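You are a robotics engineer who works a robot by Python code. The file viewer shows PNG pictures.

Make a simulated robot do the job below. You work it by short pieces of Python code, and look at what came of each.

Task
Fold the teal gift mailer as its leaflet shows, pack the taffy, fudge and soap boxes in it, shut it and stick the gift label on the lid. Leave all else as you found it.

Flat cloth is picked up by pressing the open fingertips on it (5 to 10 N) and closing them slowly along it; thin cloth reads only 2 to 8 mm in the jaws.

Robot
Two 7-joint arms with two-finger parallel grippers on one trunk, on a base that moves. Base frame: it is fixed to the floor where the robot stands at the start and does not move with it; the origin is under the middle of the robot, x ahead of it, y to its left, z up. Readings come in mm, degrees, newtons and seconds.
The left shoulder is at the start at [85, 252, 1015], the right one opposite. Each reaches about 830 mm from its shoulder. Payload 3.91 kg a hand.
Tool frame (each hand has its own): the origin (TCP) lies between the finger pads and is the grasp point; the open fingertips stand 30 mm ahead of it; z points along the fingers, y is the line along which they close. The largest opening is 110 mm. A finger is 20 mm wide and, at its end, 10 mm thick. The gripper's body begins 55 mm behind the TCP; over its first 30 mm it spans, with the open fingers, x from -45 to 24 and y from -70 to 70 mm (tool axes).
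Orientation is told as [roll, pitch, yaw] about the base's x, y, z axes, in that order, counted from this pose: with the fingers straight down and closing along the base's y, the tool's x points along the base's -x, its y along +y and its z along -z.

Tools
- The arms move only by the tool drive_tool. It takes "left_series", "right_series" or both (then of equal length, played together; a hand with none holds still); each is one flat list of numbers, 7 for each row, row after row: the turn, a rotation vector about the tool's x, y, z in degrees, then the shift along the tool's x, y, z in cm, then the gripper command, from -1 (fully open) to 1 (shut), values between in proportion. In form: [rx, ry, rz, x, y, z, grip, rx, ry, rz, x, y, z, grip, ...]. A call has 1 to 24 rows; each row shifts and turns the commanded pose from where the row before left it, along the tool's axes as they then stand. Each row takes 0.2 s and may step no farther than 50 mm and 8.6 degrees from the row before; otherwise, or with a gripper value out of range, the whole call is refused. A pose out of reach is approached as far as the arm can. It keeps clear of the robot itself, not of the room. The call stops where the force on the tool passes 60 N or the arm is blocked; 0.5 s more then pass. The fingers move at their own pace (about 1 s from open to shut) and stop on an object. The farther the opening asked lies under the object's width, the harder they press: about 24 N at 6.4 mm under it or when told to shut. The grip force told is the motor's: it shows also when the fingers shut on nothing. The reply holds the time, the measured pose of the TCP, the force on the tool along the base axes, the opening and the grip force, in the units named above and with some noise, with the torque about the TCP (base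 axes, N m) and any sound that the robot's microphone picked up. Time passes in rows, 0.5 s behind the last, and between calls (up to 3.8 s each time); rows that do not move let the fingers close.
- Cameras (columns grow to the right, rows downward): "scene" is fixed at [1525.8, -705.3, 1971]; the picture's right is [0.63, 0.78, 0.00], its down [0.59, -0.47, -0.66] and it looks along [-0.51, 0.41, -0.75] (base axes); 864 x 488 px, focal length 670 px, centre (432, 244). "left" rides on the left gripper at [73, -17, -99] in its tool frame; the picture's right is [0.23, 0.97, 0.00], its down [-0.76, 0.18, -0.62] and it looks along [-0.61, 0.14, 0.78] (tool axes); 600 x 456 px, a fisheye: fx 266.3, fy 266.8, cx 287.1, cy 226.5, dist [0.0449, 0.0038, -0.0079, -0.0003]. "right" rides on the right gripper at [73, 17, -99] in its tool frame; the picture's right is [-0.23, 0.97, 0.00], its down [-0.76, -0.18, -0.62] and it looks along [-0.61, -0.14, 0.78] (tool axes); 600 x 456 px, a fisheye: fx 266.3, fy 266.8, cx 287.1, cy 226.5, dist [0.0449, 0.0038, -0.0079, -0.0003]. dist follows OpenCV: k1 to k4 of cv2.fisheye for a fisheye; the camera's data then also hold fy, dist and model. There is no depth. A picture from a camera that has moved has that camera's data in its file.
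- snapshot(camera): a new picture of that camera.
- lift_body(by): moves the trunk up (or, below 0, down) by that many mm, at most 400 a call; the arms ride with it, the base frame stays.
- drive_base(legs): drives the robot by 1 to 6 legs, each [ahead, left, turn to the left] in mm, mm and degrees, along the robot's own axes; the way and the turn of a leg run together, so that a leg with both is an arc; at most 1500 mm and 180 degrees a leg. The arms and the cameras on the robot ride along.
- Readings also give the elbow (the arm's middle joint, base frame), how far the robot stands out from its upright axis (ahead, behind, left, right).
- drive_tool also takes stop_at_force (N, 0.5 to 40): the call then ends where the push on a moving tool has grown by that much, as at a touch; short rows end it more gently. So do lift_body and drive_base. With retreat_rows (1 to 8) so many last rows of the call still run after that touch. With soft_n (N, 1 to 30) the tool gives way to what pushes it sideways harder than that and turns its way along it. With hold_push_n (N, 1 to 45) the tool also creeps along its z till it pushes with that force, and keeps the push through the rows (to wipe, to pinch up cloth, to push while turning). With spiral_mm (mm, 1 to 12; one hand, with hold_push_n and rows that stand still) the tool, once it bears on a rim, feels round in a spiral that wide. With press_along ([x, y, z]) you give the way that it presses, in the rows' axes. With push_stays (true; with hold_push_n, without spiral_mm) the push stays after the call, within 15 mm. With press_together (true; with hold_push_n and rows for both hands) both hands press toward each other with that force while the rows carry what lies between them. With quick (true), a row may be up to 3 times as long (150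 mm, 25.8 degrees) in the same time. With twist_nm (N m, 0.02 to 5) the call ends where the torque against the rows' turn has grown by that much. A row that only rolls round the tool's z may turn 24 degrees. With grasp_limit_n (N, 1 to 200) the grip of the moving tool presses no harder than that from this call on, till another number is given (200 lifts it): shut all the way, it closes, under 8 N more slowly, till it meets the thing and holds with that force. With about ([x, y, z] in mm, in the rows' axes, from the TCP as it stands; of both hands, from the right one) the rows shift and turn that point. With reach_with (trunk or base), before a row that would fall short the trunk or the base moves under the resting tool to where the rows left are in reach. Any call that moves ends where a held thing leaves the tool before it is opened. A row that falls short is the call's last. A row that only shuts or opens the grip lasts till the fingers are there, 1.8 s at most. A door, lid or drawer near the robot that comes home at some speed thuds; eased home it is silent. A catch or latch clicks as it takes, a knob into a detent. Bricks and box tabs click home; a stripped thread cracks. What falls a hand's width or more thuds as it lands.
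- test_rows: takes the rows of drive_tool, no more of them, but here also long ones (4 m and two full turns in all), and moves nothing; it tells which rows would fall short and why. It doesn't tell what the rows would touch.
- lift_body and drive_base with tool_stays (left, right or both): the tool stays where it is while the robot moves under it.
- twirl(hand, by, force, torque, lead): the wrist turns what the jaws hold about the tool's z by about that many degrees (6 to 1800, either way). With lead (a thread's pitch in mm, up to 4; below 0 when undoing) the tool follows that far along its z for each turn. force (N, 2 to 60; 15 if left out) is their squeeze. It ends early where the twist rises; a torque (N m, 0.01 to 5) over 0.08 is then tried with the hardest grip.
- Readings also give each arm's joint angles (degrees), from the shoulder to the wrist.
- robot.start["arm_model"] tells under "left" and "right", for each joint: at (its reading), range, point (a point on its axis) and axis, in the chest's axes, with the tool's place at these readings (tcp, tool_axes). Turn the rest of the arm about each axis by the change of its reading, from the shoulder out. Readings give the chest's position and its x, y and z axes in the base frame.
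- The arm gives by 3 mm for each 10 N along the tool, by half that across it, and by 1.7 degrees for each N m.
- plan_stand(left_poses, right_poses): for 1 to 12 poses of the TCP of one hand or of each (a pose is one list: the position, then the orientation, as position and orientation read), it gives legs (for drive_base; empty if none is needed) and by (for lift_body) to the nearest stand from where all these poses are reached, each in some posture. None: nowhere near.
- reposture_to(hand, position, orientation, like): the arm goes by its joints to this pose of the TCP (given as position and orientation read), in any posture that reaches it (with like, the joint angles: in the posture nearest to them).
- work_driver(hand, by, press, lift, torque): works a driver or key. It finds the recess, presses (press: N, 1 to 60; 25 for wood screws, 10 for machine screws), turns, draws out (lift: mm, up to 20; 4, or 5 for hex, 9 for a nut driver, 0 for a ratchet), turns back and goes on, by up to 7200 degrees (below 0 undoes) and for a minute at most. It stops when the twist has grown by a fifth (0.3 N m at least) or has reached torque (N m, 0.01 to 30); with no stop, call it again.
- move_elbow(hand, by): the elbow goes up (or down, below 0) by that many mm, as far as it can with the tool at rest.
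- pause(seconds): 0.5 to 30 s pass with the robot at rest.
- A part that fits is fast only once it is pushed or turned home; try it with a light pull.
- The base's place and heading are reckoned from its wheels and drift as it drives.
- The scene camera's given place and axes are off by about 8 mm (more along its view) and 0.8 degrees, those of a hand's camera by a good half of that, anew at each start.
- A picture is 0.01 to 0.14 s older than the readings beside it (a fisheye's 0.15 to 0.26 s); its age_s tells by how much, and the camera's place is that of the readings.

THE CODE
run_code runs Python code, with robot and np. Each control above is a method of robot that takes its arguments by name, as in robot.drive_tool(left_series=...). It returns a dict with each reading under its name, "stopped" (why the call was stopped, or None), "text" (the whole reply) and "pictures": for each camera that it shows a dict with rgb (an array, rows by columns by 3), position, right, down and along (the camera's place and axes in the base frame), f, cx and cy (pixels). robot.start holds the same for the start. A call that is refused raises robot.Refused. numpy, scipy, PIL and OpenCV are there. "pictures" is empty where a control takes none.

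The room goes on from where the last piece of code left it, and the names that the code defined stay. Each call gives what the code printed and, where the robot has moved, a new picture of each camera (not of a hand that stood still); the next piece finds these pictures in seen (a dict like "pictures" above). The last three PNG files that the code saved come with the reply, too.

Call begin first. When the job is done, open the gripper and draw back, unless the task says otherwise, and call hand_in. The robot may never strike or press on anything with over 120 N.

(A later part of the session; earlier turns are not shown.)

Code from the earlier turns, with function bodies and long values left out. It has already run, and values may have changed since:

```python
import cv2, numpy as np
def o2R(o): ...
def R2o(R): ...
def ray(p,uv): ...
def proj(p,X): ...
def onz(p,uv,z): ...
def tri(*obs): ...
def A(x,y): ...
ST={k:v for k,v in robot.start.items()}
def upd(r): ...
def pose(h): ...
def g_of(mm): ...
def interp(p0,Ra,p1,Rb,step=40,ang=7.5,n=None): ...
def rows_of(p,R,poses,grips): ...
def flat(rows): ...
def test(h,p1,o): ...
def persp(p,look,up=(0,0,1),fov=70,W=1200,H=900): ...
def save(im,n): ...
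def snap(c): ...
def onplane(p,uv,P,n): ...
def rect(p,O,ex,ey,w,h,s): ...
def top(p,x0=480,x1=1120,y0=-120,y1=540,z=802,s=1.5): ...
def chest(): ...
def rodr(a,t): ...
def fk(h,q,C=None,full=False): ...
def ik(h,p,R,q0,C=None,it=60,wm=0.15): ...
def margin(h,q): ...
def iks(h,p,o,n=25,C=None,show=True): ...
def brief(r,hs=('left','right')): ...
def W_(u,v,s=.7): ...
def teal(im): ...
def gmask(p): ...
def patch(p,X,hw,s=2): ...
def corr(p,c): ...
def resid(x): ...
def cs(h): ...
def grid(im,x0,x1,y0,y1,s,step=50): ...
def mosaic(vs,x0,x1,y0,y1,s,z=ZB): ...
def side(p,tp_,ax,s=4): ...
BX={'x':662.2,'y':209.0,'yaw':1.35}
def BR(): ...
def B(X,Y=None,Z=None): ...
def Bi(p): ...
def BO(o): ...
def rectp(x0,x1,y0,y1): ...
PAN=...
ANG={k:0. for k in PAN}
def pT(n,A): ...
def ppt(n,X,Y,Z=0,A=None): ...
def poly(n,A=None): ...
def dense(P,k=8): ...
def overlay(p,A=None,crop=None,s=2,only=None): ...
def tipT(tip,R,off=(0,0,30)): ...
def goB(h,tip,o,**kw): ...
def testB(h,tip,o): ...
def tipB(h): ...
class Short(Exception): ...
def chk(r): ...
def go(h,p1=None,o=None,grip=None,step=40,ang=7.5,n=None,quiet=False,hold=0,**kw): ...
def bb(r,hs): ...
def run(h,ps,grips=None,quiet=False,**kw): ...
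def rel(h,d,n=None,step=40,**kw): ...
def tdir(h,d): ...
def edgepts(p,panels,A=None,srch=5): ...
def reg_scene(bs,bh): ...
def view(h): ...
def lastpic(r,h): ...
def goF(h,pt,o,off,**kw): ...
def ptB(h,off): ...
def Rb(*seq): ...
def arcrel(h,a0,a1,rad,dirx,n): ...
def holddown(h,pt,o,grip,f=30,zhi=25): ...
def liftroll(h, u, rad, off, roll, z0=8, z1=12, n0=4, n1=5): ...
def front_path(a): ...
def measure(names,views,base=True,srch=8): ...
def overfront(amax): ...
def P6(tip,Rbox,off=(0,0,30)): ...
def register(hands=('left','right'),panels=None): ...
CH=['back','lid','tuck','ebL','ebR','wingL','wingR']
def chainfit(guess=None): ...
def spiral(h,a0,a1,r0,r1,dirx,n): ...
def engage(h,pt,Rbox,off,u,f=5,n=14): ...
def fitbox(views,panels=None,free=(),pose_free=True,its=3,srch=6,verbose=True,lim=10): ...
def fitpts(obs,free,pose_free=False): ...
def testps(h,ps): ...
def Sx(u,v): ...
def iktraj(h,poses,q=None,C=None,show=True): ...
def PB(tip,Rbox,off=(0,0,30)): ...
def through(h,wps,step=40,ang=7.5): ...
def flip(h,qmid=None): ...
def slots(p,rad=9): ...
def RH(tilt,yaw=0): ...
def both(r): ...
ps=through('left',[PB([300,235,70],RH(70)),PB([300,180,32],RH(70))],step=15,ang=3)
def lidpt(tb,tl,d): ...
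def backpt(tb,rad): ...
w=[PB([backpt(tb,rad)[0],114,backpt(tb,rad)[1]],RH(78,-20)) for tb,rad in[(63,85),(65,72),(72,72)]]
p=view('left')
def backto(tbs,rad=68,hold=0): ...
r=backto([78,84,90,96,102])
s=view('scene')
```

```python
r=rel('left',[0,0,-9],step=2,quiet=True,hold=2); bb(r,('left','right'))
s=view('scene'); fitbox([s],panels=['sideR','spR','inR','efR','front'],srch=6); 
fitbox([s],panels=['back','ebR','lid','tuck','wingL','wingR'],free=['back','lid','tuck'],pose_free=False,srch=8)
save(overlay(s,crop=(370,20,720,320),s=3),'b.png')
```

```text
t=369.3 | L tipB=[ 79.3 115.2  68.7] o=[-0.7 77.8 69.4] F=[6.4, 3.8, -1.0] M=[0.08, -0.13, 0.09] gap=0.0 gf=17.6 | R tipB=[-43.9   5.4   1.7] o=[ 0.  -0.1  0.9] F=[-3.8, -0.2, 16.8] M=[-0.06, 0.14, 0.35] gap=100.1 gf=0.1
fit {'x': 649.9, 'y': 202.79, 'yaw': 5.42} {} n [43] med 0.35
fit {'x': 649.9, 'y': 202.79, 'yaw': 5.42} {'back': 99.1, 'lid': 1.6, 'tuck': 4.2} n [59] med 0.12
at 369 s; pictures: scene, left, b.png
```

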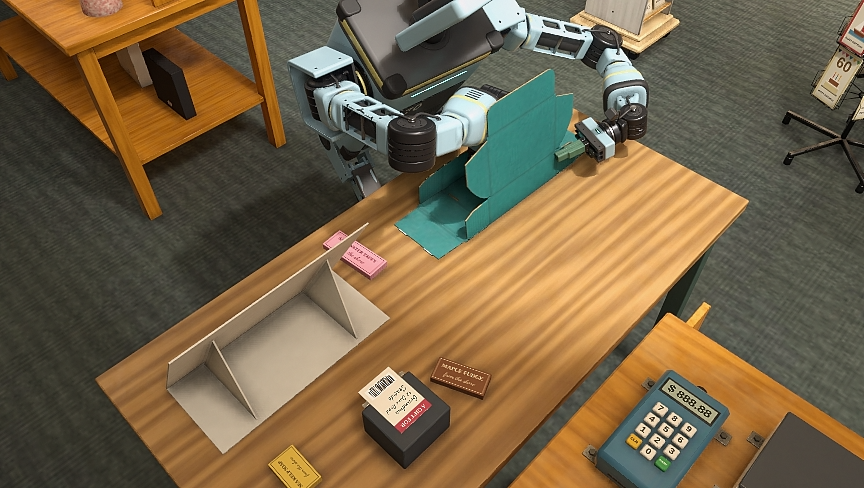

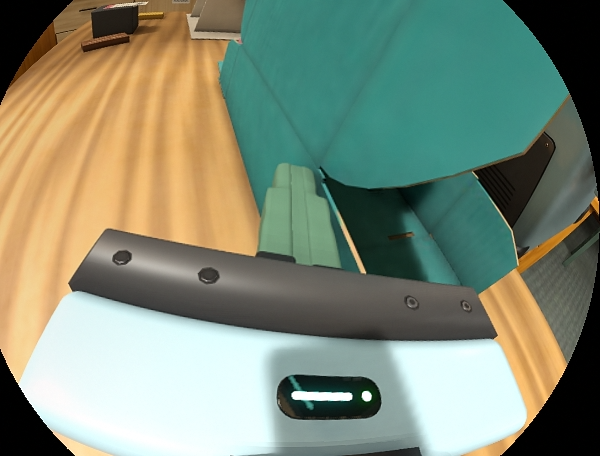

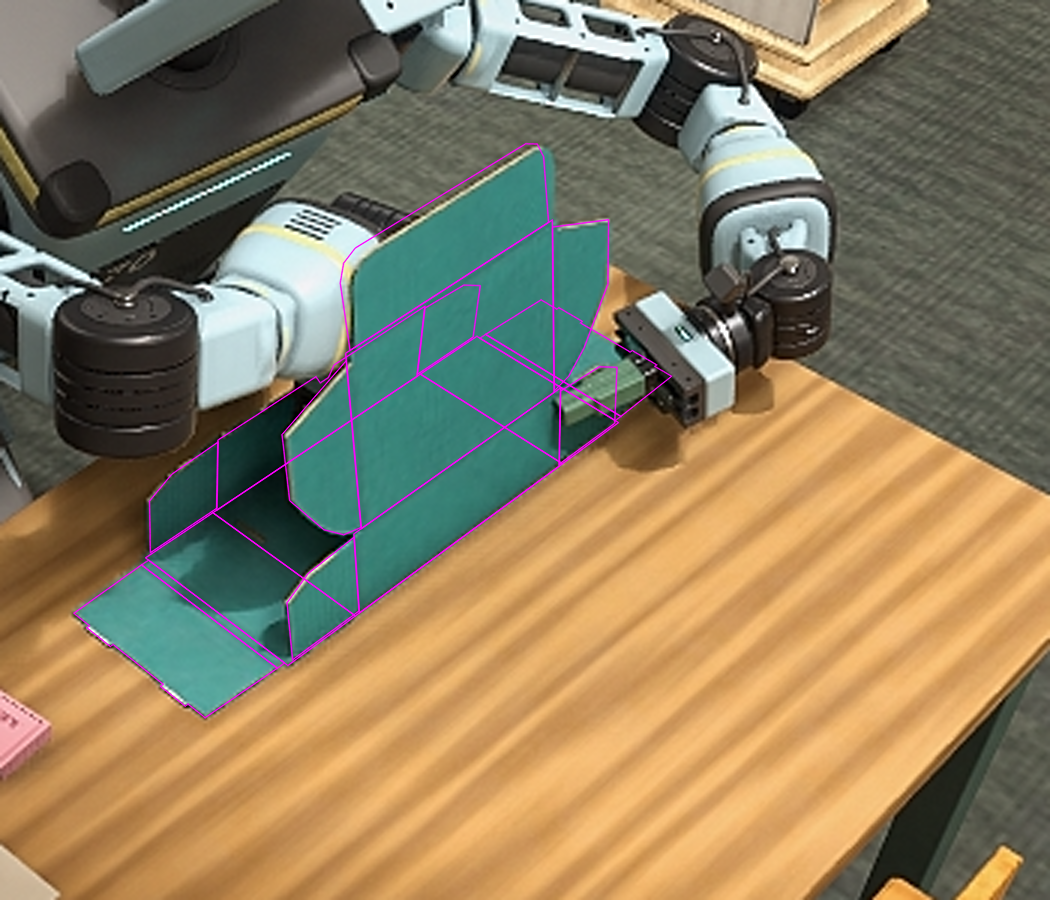

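```python
r=rel('right',[0,0,0],n=6,hold_push_n=30,push_stays=True,press_along=tdir('right',[0,0,-1]))
print(tipB('left'),backpt(99,59))
for tb in (110,120):
    r=backto([tb-5,tb],rad=59)
    ANG.update(back=tb-2,lid=101-tb,tuck=0); s=view('scene'); fitbox([s],panels=['sideR','spR','inR','efR','front'],srch=6)
    fitbox([s],panels=['back','ebR','lid','wingL','wingR'],free=['back','lid'],pose_free=False,srch=8)
    if np.linalg.norm(r['left_contact_force'])>14: break
save(overlay(s,crop=(370,20,720,320),s=3),'b.png')
```

```text
t=370.7 | R tipB=[-42.8   3.5   1.6] o=[ 0.  -0.1  0.1] F=[-5.4, -1.9, 30.4] M=[-0.14, 0.18, 0.37] gap=100.1 gf=0.1
[ 83.2 111.7  68.7] [84.3 70. ]
t=371.9 | L tipB=[ 72.3 113.4  68.8] o=[-1.6 78.  68.5] F=[8.4, -1.3, -2.4] M=[0.04, -0.16, 0.21] gap=0.0 gf=17.7 | R tipB=[-43.1   3.5   1.6] o=[0.  0.  0.1] F=[-4.7, 1.2, 29.9] M=[-0.24, 0.13, 0.36] gap=99.5 gf=0.0
fit {'x': 650.68, 'y': 202.66, 'yaw': 5.49} {} n [44] med 0.34
fit {'x': 650.68, 'y': 202.66, 'yaw': 5.49} {'back': 108.0, 'lid': -10.3} n [57] med 0.38
t=373.1 | L tipB=[ 64.6 114.3  64. ] o=[ 0.1 78.5 70.5] F=[9.1, -0.7, 3.6] M=[-0.1, -0.05, 0.24] gap=0.0 gf=17.8 | R tipB=[-43.8   3.8   1.6] o=[0. 0. 0.] F=[-4.6, -0.3, 28.9] M=[-0.17, 0.16, 0.36] gap=99.5 gf=0.1
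fit {'x': 650.73, 'y': 202.77, 'yaw': 5.51} {} n [45] med 0.29
fit {'x': 650.73, 'y': 202.77, 'yaw': 5.51} {'back': 113.7, 'lid': -16.6} n [56] med 0.38
at 373 s; pictures: scene, left, b.png
```

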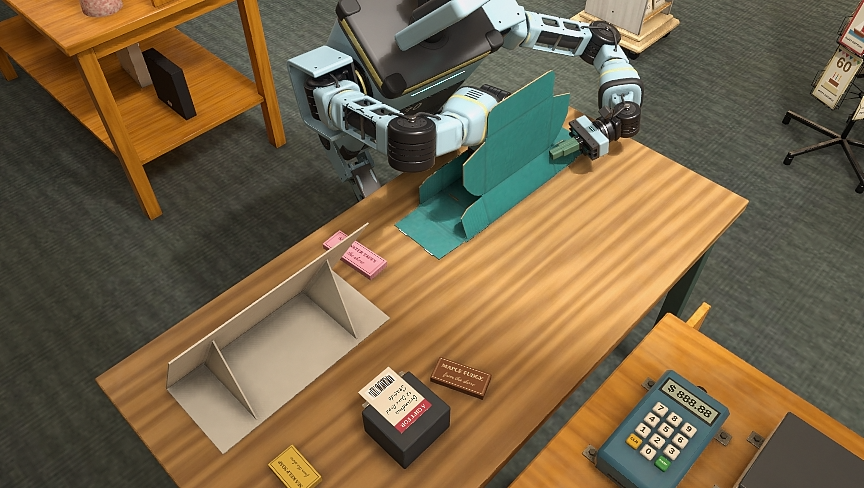

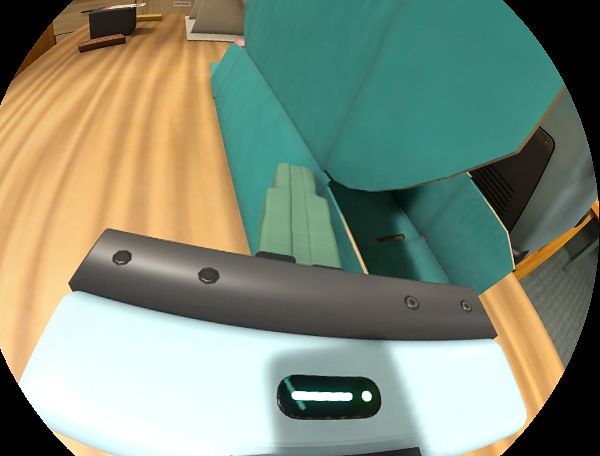

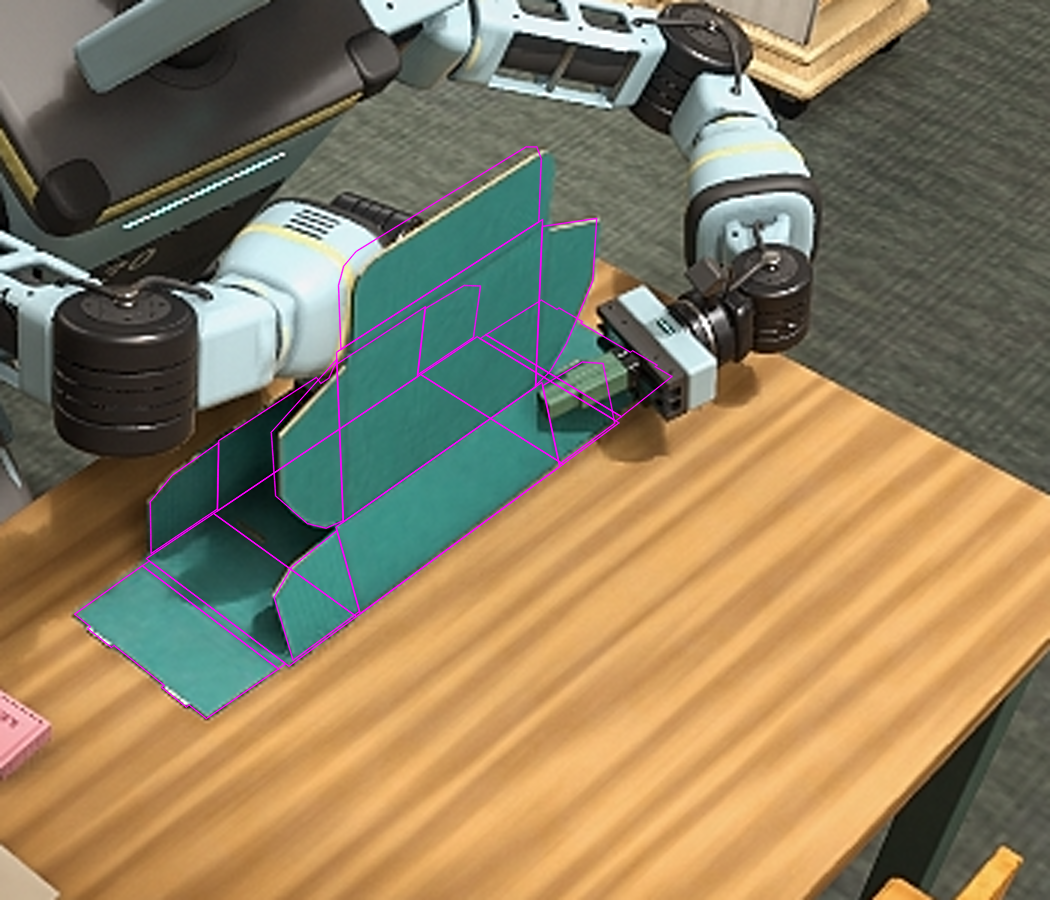

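```python
for tb in (129,136):
    r=backto([tb-4,tb],rad=60,hold=1)
    ANG.update(back=tb-6,lid=99-tb,tuck=0); s=view('scene'); fitbox([s],panels=['sideR','spR','inR','efR','front'],srch=6)
    fitbox([s],panels=['back','ebR','lid','wingR'],free=['back','lid'],pose_free=False,srch=8)
    if np.linalg.norm(r['left_contact_force'])>16: break
save(overlay(s,crop=(370,20,720,320),s=3),'a.png')
r=backto([128,120,112,104,96],rad=60)
r=goB('left',[112,116,66],RH(78,-20),step=4,hold=2)
ANG.update(back=88,lid=3,tuck=0); s=view('scene'); fitbox([s],panels=['sideR','spR','inR','efR','front'],srch=6)
fitbox([s],panels=['back','ebR','lid','wingR','tuck'],free=['back','lid'],pose_free=False,srch=8)
save(overlay(s,crop=(370,20,720,320),s=3),'b.png')
```

```text
t=374.3 | L tipB=[ 55.6 112.7  60.4] o=[-0.7 78.2 69. ] F=[10.0, -2.2, 6.3] M=[-0.18, -0.05, 0.3] gap=0.0 gf=18.0 | R tipB=[-44.    3.7   1.6] o=[ 0.  0. -0.] F=[-3.3, 0.3, 29.0] M=[-0.18, 0.12, 0.41] gap=99.5 gf=0.0
fit {'x': 650.62, 'y': 202.77, 'yaw': 5.54} {} n [45] med 0.34
fit {'x': 650.62, 'y': 202.77, 'yaw': 5.54} {'back': 121.7, 'lid': -30.1} n [49] med 0.38
t=375.5 | L tipB=[ 50.4 113.1  54.8] o=[ 1.4 78.3 71.5] F=[9.1, -3.5, 7.7] M=[-0.23, -0.04, 0.29] gap=0.0 gf=17.9 | R tipB=[-43.8   3.7   1.6] o=[ 0.  -0.1 -0. ] F=[-3.0, 0.2, 29.1] M=[-0.17, 0.16, 0.36] gap=99.5 gf=0.1
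fit {'x': 651.05, 'y': 202.44, 'yaw': 5.49} {} n [46] med 0.34
fit {'x': 651.05, 'y': 202.44, 'yaw': 5.49} {'back': 130.5, 'lid': -41.5} n [49] med 0.62
t=378.8 | L tipB=[ 82.6 115.3  68.6] o=[ 1.3 77.5 70.6] F=[1.0, 0.6, -0.4] M=[0.02, 0.01, -0.02] gap=0.0 gf=17.4 | R tipB=[-44.2   4.    1.6] o=[-0.  -0.1  0. ] F=[-4.0, -1.3, 28.3] M=[-0.11, 0.13, 0.41] gap=99.5 gf=0.1
t=380.9 | L tipB=[112.2 114.5  65.8] o=[-0.4 78.1 69.3] F=[0.1, 0.7, 0.3] M=[-0.01, -0.03, -0.05] gap=0.0 gf=17.5
fit {'x': 650.21, 'y': 202.57, 'yaw': 5.67} {} n [42] med 0.37
fit {'x': 650.21, 'y': 202.57, 'yaw': 5.67} {'back': 66.4, 'lid': 33.0} n [74] med 0.28
at 381 s; pictures: scene, left, a.png, b.png
```

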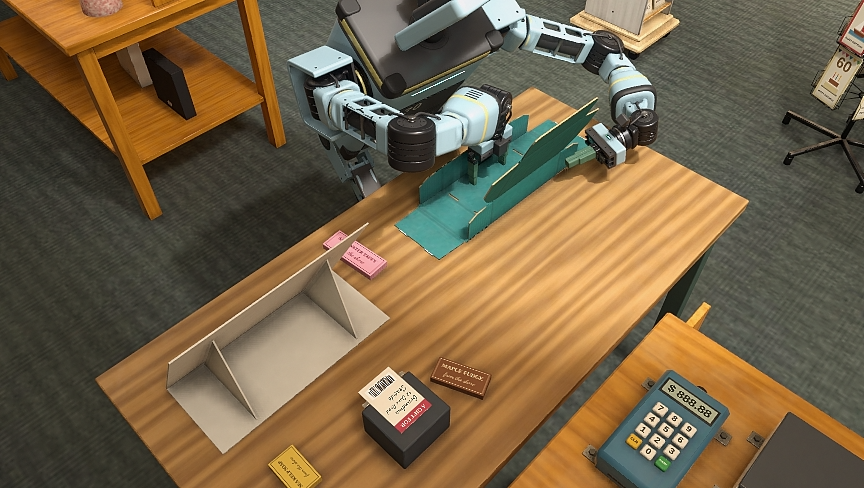

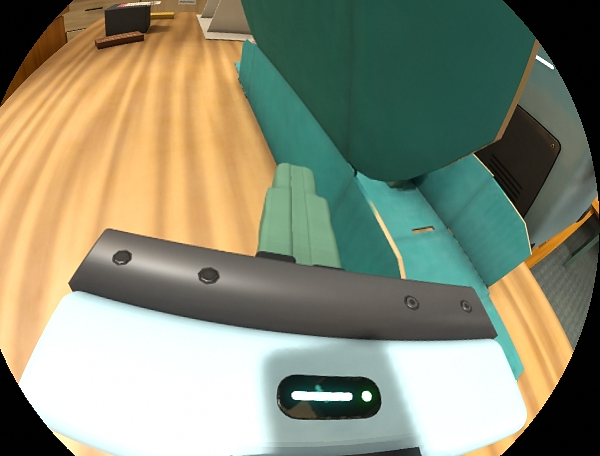

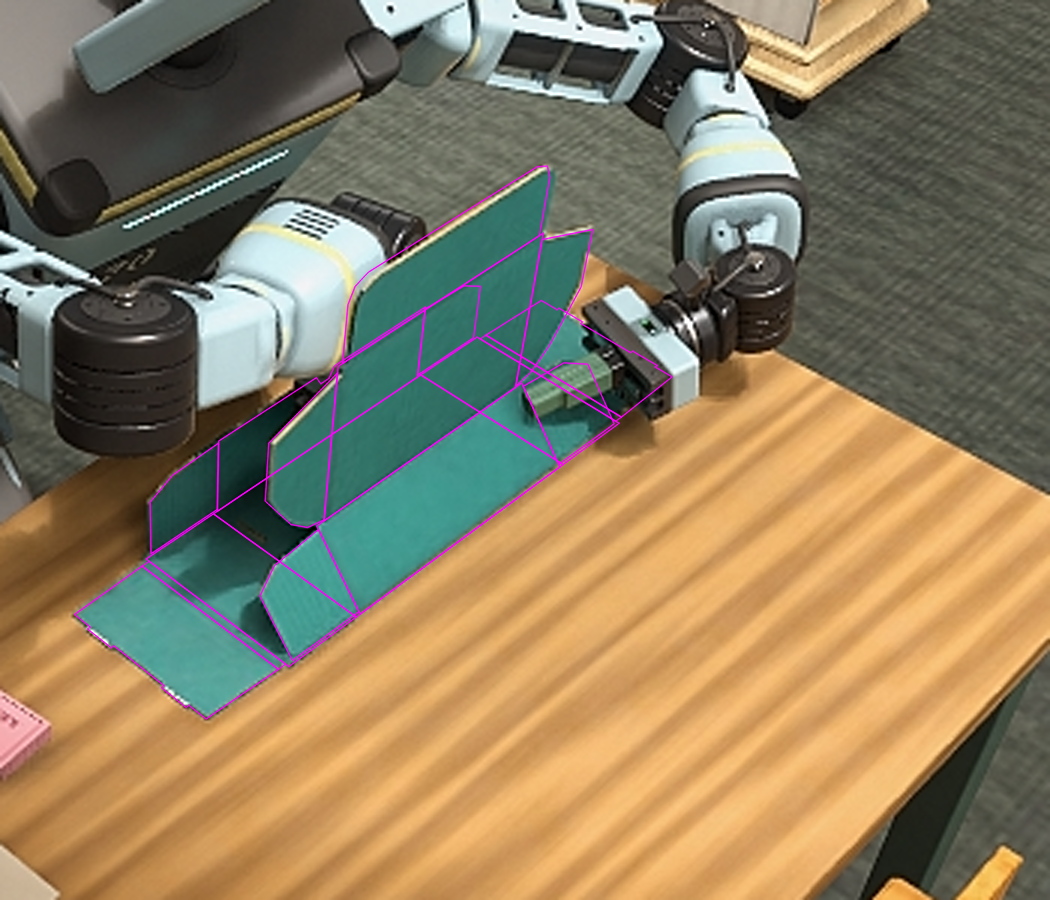

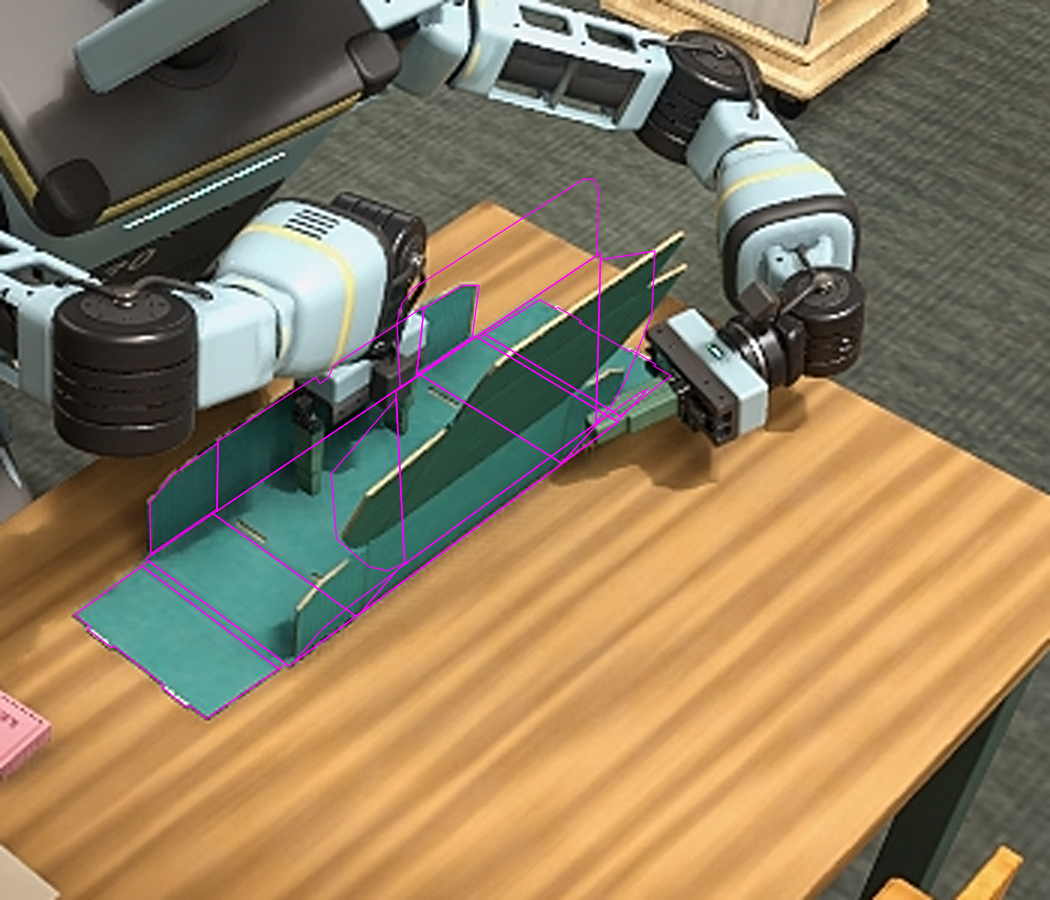

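```python
r=goB('left',[135,200,75],RH(76,-15),step=10)
r=goB('left',[100,260,130],RH(65,0),step=15,hold=2)
ANG.update(back=92,lid=-20,tuck=0); s=view('scene'); p=view('left')
fitbox([s],panels=['back','ebR','lid','wingR','tuck'],free=['back','lid'],pose_free=False,srch=5,lim=3)
save(overlay(s,crop=(370,20,720,320),s=3),'b.png'); save(overlay(p),'a.png')
```

```text
t=383.1 | L tipB=[135.4 203.4  75.1] o=[-0.  76.1 75.2] F=[0.3, 0.4, -0.3] M=[-0.01, 0.02, -0.03] gap=0.0 gf=18.0
t=385.0 | L tipB=[ 98.9 258.  130.2] o=[ 0.4 64.8 90.6] F=[0.6, -0.1, -0.4] M=[0.02, 0.0, 0.01] gap=0.0 gf=17.5
fit {'x': 650.21, 'y': 202.57, 'yaw': 5.67} {'back': 87.6, 'lid': -12.1} n [57] med 0.38
at 385 s; pictures: scene, left, b.png, a.png
```

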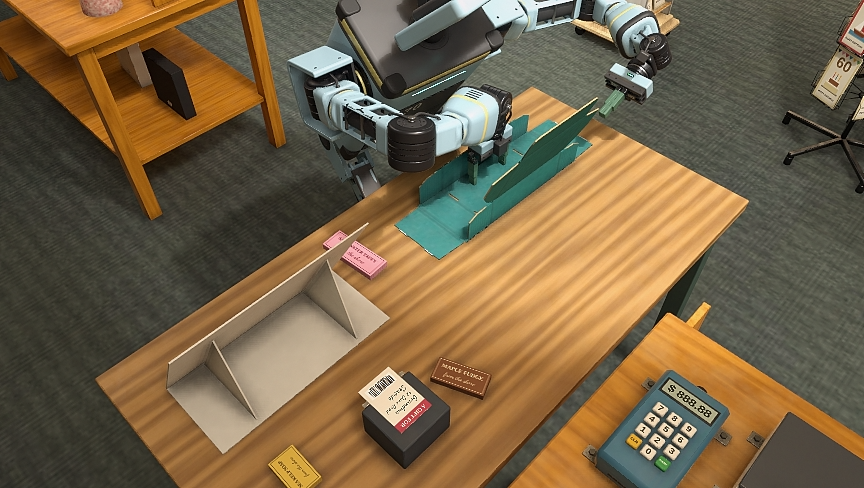

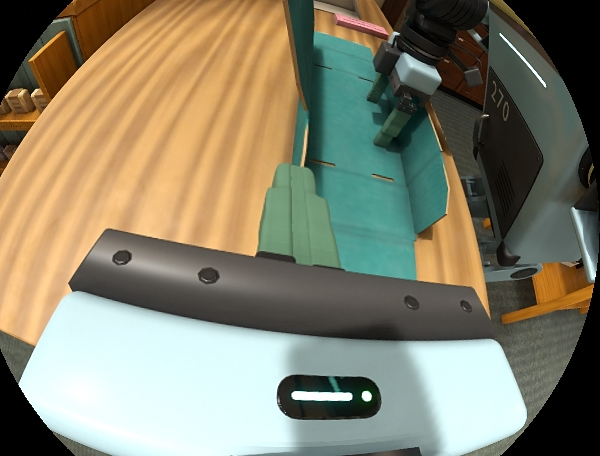

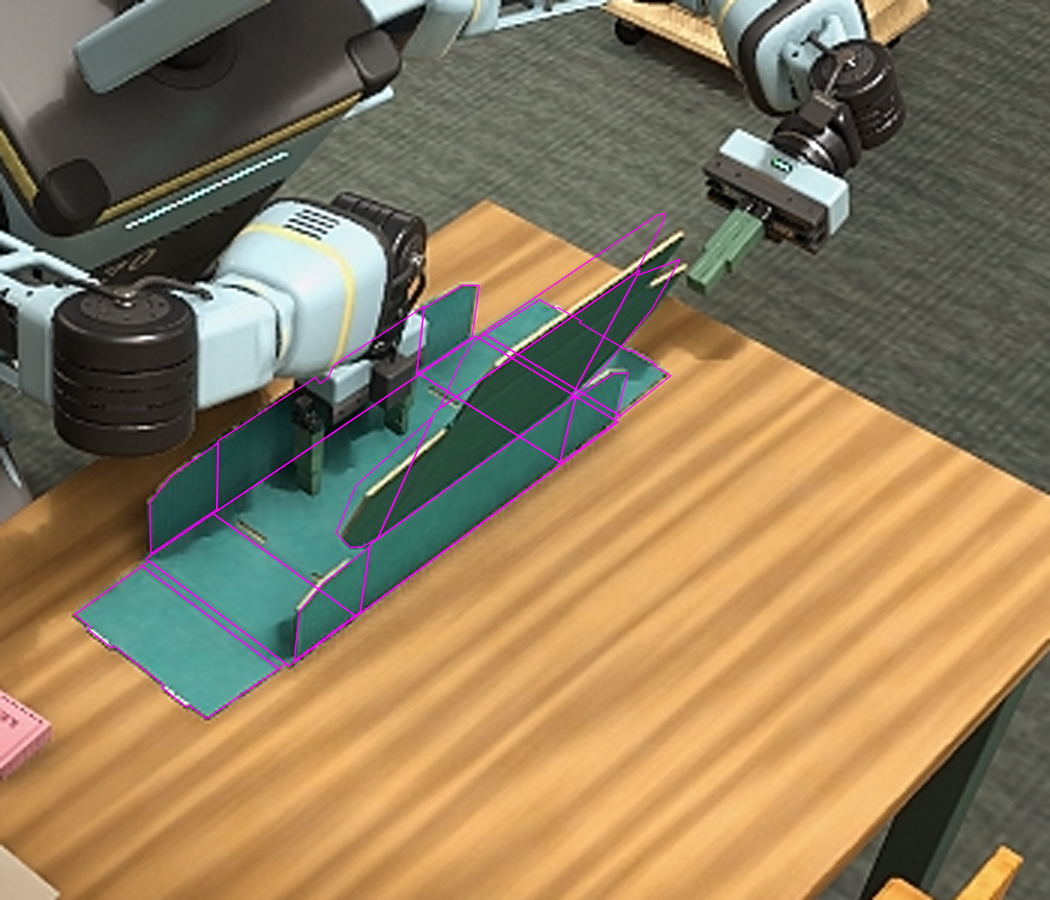

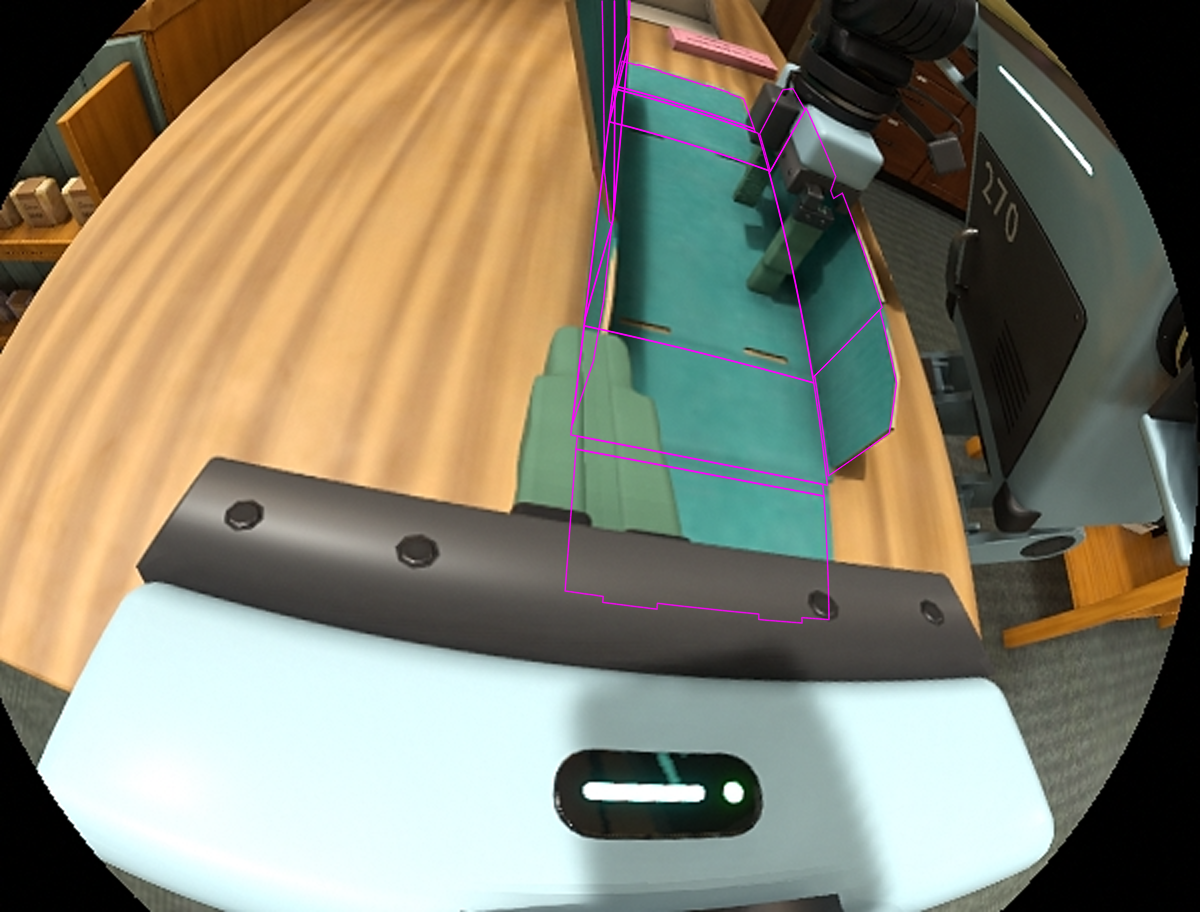

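```python
fitpts([('wingR',291,-188.2,s,Sx(367,495)),('wingL',291,188.2,s,Sx(685,266)),('wingR',317,-117.7,s,Sx(444,432)),('ebR',143,-202.5,s,Sx(297,610)),('ebR',160,-126,s,Sx(355,556)),('tuck',391,107,s,Sx(682,233))],['back','lid','tuck'])
save(overlay(s,crop=(370,20,720,320),s=3),'b.png')
```

```text
pts {'x': 650.21, 'y': 202.57, 'yaw': 5.67} {'back': 91.0, 'lid': -22.0, 'tuck': 1.1} res [0.9 1.2 0.7 0.7 5.3 0.3]
at 385 s; pictures: b.png
```

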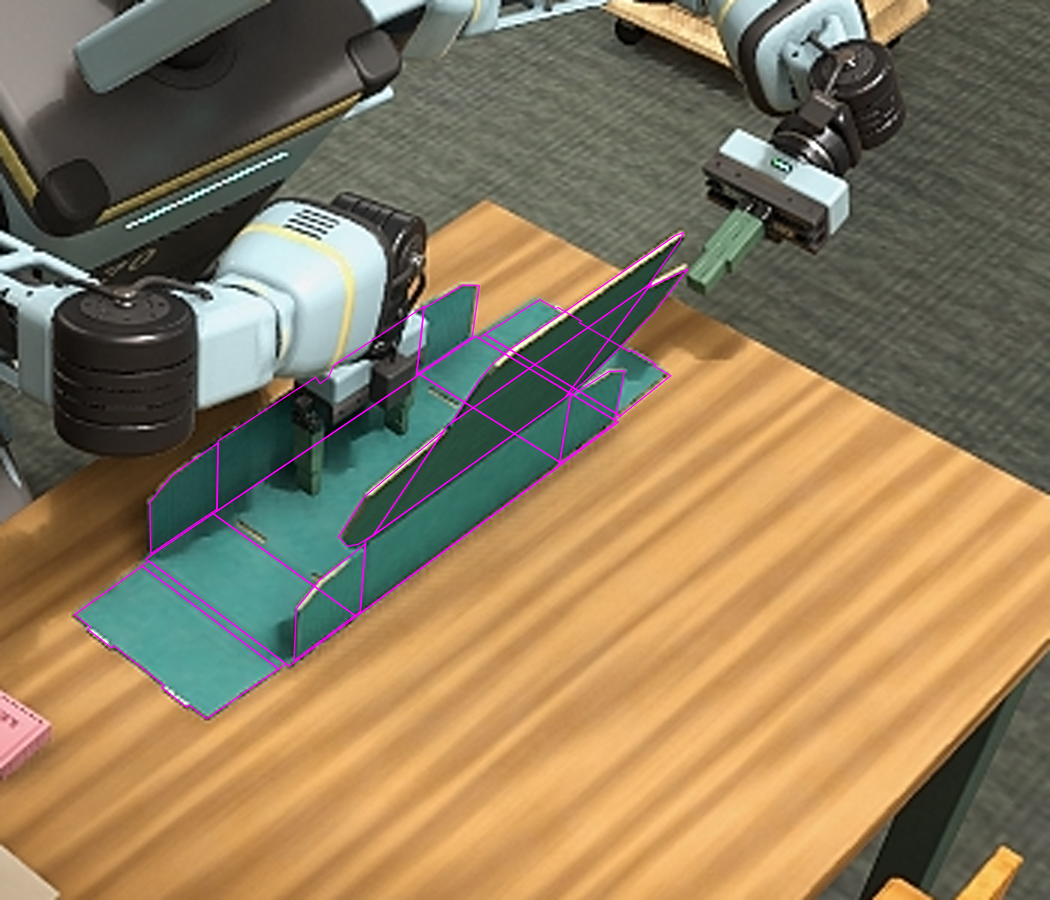

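```python
from scipy.spatial import cKDTree
def boxpts(x0,x1,y0,y1,z0,z1,d=5):
    ax=[np.linspace(a,b,max(2,int(np.ceil(abs(b-a)/d))+1)) for a,b in((x0,x1),(y0,y1),(z0,z1))]
    G=np.stack(np.meshgrid(*ax,indexing='ij'),-1); m=np.zeros(G.shape[:3],bool); m[[0,-1]]=1;m[:,[0,-1]]=1;m[:,:,[0,-1]]=1
    return G[m]
def sph(c,r,n=160):
    i=np.arange(n)+.5; ph=np.arccos(1-2*i/n); th=np.pi*(1+5**.5)*i
    return np.array(c)+r*np.c_[np.cos(th)*np.sin(ph),np.sin(th)*np.sin(ph),np.cos(ph)]
_HC={}
def handpts(h,gap):
    key=(h,round(gap))
    if key in _HC: return _HC[key]
    g=gap/2; P={}
    for s,n in((1,'p'),(-1,'m')):
        P['tip'+n]=boxpts(-10,10,s*g,s*(g+10),2,30,2.5)
        P['fing'+n]=np.vstack([boxpts(-11,11,s*g,s*(g+15),-43,2,3),boxpts(-15,15,s*g,s*(g+17),-55,-43,3)])
    P['body']=np.vstack([boxpts(-25,25,-61,61,-110,-55,4),boxpts(-45,-25,-19,19,-106,-58,4)])
    cy=-17 if h=='left' else 17
    P['cam']=np.vstack([sph([80,cy,-107],23),sph([62,cy*.6,-130],10,40),sph([45,cy*.4,-138],10,40)])
    P['wrist']=np.vstack([sph([0,0,-130],42,500),sph([0,0,-190],62,900)])
    _HC[key]=P; return P
def pdist(Pb,n,A):
    R,t=pT(n,A); L=(Pb-t)@R; V=np.array(PAN[n][3],float); W=np.roll(V,-1,0); E=W-V
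    near=np.abs(L[:,2])<45; out=np.full(len(L),45.)
    if not near.any(): return out
    L=L[near]; D=L[:,None,:2]-V; tt=np.clip((D*E).sum(2)/(E*E).sum(1),0,1); d2=np.linalg.norm(D-tt[...,None]*E,axis=2).min(1)
    y=L[:,1:2]; cr=((V[:,1]>y)!=(W[:,1]>y))&(L[:,0:1]<V[:,0]+(y-V[:,1])*E[:,0]/np.where(E[:,1]==0,1e-9,E[:,1])); ins=cr.sum(1)%2==1
    out[near]=np.hypot(np.where(ins,0,d2),L[:,2])-1.3; return out
def clear(h,pR,gap,A=None,thr=8,other=None,skip=()):
    A=A or ANG; p,R=pR; res=[]
    for part,P in handpts(h,gap).items():
        Wd=P@R.T+p; Pb=Bi(Wd)
        if Pb[:,2].min()<thr and ('table' not in skip) and part[:3]!='tip': res.append((part,'table',round(Pb[:,2].min())))
        for n in PAN:
            if n in skip: continue
            d=pdist(Pb,n,A).min()
            if d<thr: res.append((part,n,round(d)))
        if other is not None:
            d=other.query(Wd,distance_upper_bound=40)[0].min()
            if d<20: res.append((part,'OTHER',round(d)))
    return res
def otree(h,pR=None,gap=None):
    p,R=pR or pose(h); gap=ST[h+'_finger_gap'] if gap is None else gap
    return cKDTree(np.vstack(list(handpts(h,gap).values()))@R.T+p)
def touch(h,Rbox,gap,n,A,X,Y,side=-1,parts=('tipp','tipm'),ref=(0,0,30)):
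    # tip pose such that the fingertips just touch face 'side' of panel n, centred over its point (X,Y)
    R,t=pT(n,A); nn=R[:,2]*side; c=R@np.array([X,Y,0.])+t
    P=np.vstack([handpts(h,gap)[k] for k in parts])-np.array(ref,float); d=((P@Rbox.T)@nn).min()
    return c+nn*(1.3-d)
def earpath(h,n,angs,Rf,rad=56,z=16,gap=0):
    s=1 if n[-1]=='L' else -1; sx=1 if n[1]=='b' else -1; out=[]
    for a in angs:
        A=dict(ANG); A[n]=a; Rx=Rf(a); tip=touch(h,Rx,gap,n,A,sx*(82.2+z),s*(126+rad)); tip[2]=z
        out.append((a,A,tip,Rx))
    return out
hold_R=PB([-10,-62,2],Rb()); OT=otree('right',hold_R,100)
print('holder',clear('right',hold_R,100))
def RfbL(a): return Rb(('z',np.interp(a,[0,30,100],[90,80,10])),('x',-np.interp(a,[0,25,90,140],[48,45,18,12])),('y',np.interp(a,[0,40,120],[0,0,-8])))
for a,A,tip,Rx in earpath('left','ebL',[-8,0,15,30,50,70,90,110,125,138],RfbL,z=18):
    print(a,tip,clear('left',PB(tip,Rx),0,A,other=OT))
def RffL(a): return Rb(('z',10),('x',-18))
for a,A,tip,Rx in earpath('left','efL',[-8,0,15,30,50,70,90,110,125,138],RffL,z=16):
    print(a,tip,clear('left',PB(tip,Rx),0,A,other=OT))
```

```text
holder [('tipp', 'base', 0), ('tipm', 'base', 0), ('tipm', 'sideR', 7)]
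-8 [104.3 179.4  18. ] [('tipp', 'ebL', 1), ('fingp', 'ebL', -1)]
0 [ 93.3 182.   18. ] [('tipp', 'ebL', 0), ('fingp', 'ebL', -1)]
15 [ 80.2 183.5  18. ] [('tipp', 'ebL', 0), ('fingp', 'ebL', 1)]
30 [ 66.2 181.6  18. ] [('tipp', 'ebL', 0), ('fingp', 'ebL', 5), ('tipm', 'ebL', 8)]
50 [ 46.9 171.5  18. ] [('tipp', 'ebL', 0), ('tipm', 'ebL', 2)]
70 [ 33.9 158.   18. ] [('tipp', 'ebL', 4), ('tipm', 'ebL', 0), ('body', 'wingL', 5)]
90 [ 25.9 139.5  18. ] [('tipm', 'ebL', 0), ('fingm', 'ebL', 4)]
110 [ 25.  118.6  18. ] [('tipm', 'ebL', 0), ('fingm', 'ebL', 3)]
125 [ 27.9 105.5  18. ] [('tipm', 'ebL', 0), ('fingm', 'ebL', 3)]
138 [33.3 94.4 18. ] [('tipp', 'ebL', 8), ('tipm', 'ebL', 0), ('fingm', 'ebL', 2)]
-8 [-102.8  179.7   16. ] [('tipp', 'efL', 0), ('fingp', 'efL', -1), ('tipm', 'efL', 0), ('fingm', 'efL', -1)]
0 [-95.1 182.   16. ] [('tipp', 'efL', 2), ('fingp', 'efL', 1), ('tipm', 'efL', 0), ('fingm', 'efL', -1)]
15 [-81.7 183.8  16. ] [('tipp', 'efL', 4), ('fingp', 'efL', 5), ('tipm', 'efL', 0), ('fingm', 'efL', -1)]
30 [-67.4 182.1  16. ] [('tipp', 'efL', 6), ('tipm', 'efL', 0), ('fingm', 'efL', 0)]
50 [-48.7 173.2  16. ] [('tipm', 'efL', 0), ('fingm', 'efL', 2)]
70 [-33.9 156.9  16. ] [('tipm', 'efL', 0), ('fingm', 'efL', 3)]
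90 [-26.2 138.3  16. ] [('tipm', 'efL', 0), ('fingm', 'efL', 4)]
110 [-24.6 120.4  16. ] [('tipm', 'efL', 0), ('fingm', 'efL', 4)]
125 [-27.7 106.1  16. ] [('tipp', 'efL', 7), ('tipm', 'efL', 0), ('fingm', 'efL', 3)]
138 [-33.8  94.2  16. ] [('tipp', 'efL', 5), ('tipm', 'efL', 0), ('fingm', 'efL', 2)]
at 385 s; pictures: none, as the robot has not moved
```

```python
rel('right',[0,0,20],step=8)
r=holddown('right',[-10,-62],[0,0,0],100,f=22,zhi=15); print(r['right_joint angles'])
EB=earpath('left','ebL',list(np.arange(-8,137,6)),RfbL,z=18)
psb=[PB(t,Rx) for a,A,t,Rx in EB]
pre=through('left',[PB([112,245,60],RfbL(0)),PB([108,185,20],RfbL(0))],step=12,ang=3)
_=iktraj('left',pre[-1:]+psb[::4]); print(testps('left',pre+psb))
EF=earpath('left','efL',list(np.arange(-8,137,6)),RffL,z=16); psf=[PB(t,Rx) for a,A,t,Rx in EF]
_=iktraj('left',psf[::4],q=_[-1])
```

```text
t=386.0 | R tipB=[-42.8   3.3  10.8] o=[-0.1  0.  -1.1] F=[0.5, -0.4, 0.5] M=[-0.02, -0.01, -0.02] gap=99.8 gf=0.0
t=390.9 | R tipB=[ -9.3 -61.3   2. ] o=[ 0.   0.  -0.1] F=[-3.2, -2.2, 21.1] M=[-0.08, 0.08, -0.01] gap=99.7 gf=0.1
[137.2, 17.9, -101.2, 120.1, 96.7, -77.8, 94.8]
l [108. 185.  20.] [ 96.  73. -66. 113. -60.  59. -57.] err 0 0 elbow [464. 728. 972.] wrist [723. 560. 967.]
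l [104. 179.  18.] [ 95.  73. -65. 114. -61.  58. -56.] err 0 0 elbow [465. 727. 970.] wrist [720. 554. 965.]
l [ 79. 184.  18.] [ 93.  76. -64. 120. -63.  58. -58.] err 0 0 elbow [447. 734. 977.] wrist [695. 551. 971.]
l [ 57. 178.  18.] [ 95.  76. -63. 127. -72.  62. -61.] err 0 0 elbow [450. 733. 980.] wrist [675. 522. 990.]
l [ 37. 162.  18.] [100.  71. -64. 134. -84.  70. -69.] err 0 0 elbow [477. 723. 976.] wrist [ 653.  472. 1011.]
l [ 26. 142.  18.] [108.  62. -70. 138. -93.  80. -79.] err 0 0 elbow [526. 699. 977.] wrist [ 638.  415. 1025.]
l [ 25. 117.  18.] [114.  55. -76. 139. -97.  82. -83.] err 0 0 elbow [562. 674. 987.] wrist [ 631.  377. 1028.]
l [32. 96. 18.] [119.  49. -82. 136. -98.  83. -78.] err 0 0 elbow [ 591.  649. 1001.] wrist [ 638.  346. 1031.]
every row is in reach
l [-103.  180.   16.] [111.  83. -74. 144. -86.  74. -88.] err 104 17 elbow [ 418.  744. 1012.] wrist [ 596.  492. 1026.]
l [-81. 184.  16.] [108.  80. -71. 144. -86.  76. -90.] err 74 12 elbow [ 433.  740. 1006.] wrist [ 599.  481. 1025.]
l [-58. 179.  16.] [108.  76. -71. 144. -86.  77. -90.] err 45 7 elbow [459. 733. 998.] wrist [ 603.  461. 1025.]
l [-38. 163.  16.] [109.  70. -71. 144. -88.  79. -88.] err 20 3 elbow [491. 719. 990.] wrist [ 607.  435. 1025.]
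l [-27. 140.  16.] [111.  64. -74. 144. -89.  79. -84.] err 5 1 elbow [522. 702. 987.] wrist [ 607.  408. 1025.]
l [-25. 119.  16.] [113.  59. -76. 144. -90.  79. -80.] err 0 0 elbow [547. 686. 987.] wrist [ 607.  386. 1025.]
l [-33.  96.  16.] [115.  54. -78. 144. -92.  79. -75.] err 0 0 elbow [570. 667. 988.] wrist [ 602.  362. 1025.]
at 391 s; pictures: scene, right
```

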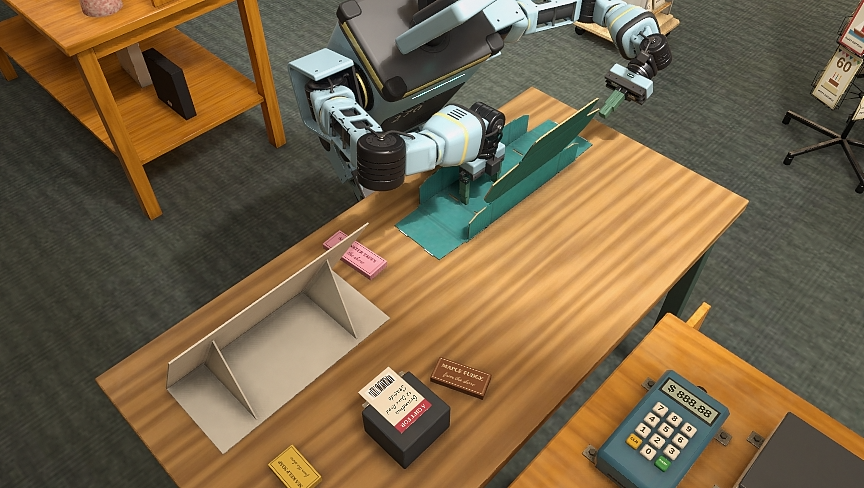

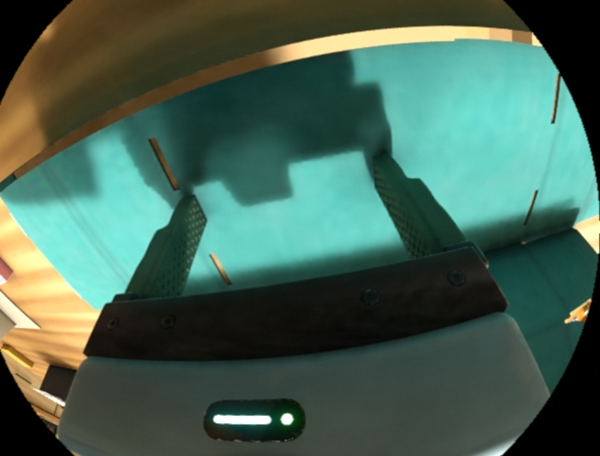

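```python
rel('right',[0,0,25],step=8)
goB('right',[-5,-90,125],[0,0,0],step=20)
r=upd(robot.drive_base(legs=[[-125,25,0]])); print(r['robot x, y, heading'])
goB('right',[-5,-70,125],[0,0,0],step=25)
r=goB('left',[0,230,140],RH(40,0),step=25,ang=5,hold=2); print(r['left_joint angles'])
robot.pause(seconds=.6)
s=view('scene'); fitbox([s],panels=['sideR','spR','inR','efR','front','sideL','inL','efL'],srch=5); bs=dict(BX)
pl=view('left'); pr=view('right')
print(slots(pl),slots(pr),slots(s))
save(overlay(pl),'a.png'); save(overlay(pr),'b.png')
```

```text
t=392.1 | R tipB=[ -9.4 -61.1  18.3] o=[-0.1  0.  -0.1] F=[-0.2, 1.0, -0.6] M=[0.01, 0.0, 0.0] gap=99.5 gf=0.0
t=393.7 | R tipB=[ -5.9 -89.7 125.7] o=[0.1 0.  0.2] F=[0.2, -0.1, 0.5] M=[0.01, 0.0, -0.02] gap=99.5 gf=0.1
[148.2, 192.6, 0.1]
t=396.8 | R tipB=[ -5.2 -72.4 124.2] o=[0.1 0.1 0.2] F=[0.0, -0.4, -0.1] M=[0.0, 0.01, -0.03] gap=99.5 gf=0.1
t=398.4 | L tipB=[  0.  230.5 139.6] o=[-0.1 40.1 90.2] F=[-0.7, 0.2, -0.8] M=[0.02, -0.01, 0.0] gap=0.0 gf=18.0
[112.4, 68.2, -60.0, 110.5, -61.3, 78.7, -40.9]
fit {'x': 649.17, 'y': 201.71, 'yaw': 6.06} {} n [116] med 0.14
[((43, 123.2), array([ 46.8, 120.5])), ((-43, 123.2), array([-41.2, 120.4]))] [((43, 123.2), array([ 47.2, 125.3])), ((-43, 123.2), array([-39.9, 125.1])), ((43, -123.2), array([  47.6, -120.3])), ((-43, -123.2), array([ -39.3, -120.4]))] [((-43, 123.2), array([-43.4, 121.5])), ((43, -123.2), array([  37.1, -123.2])), ((-43, -123.2), array([ -41.8, -123.2]))]
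at 399 s; pictures: scene, right, left, a.png, b.png
```

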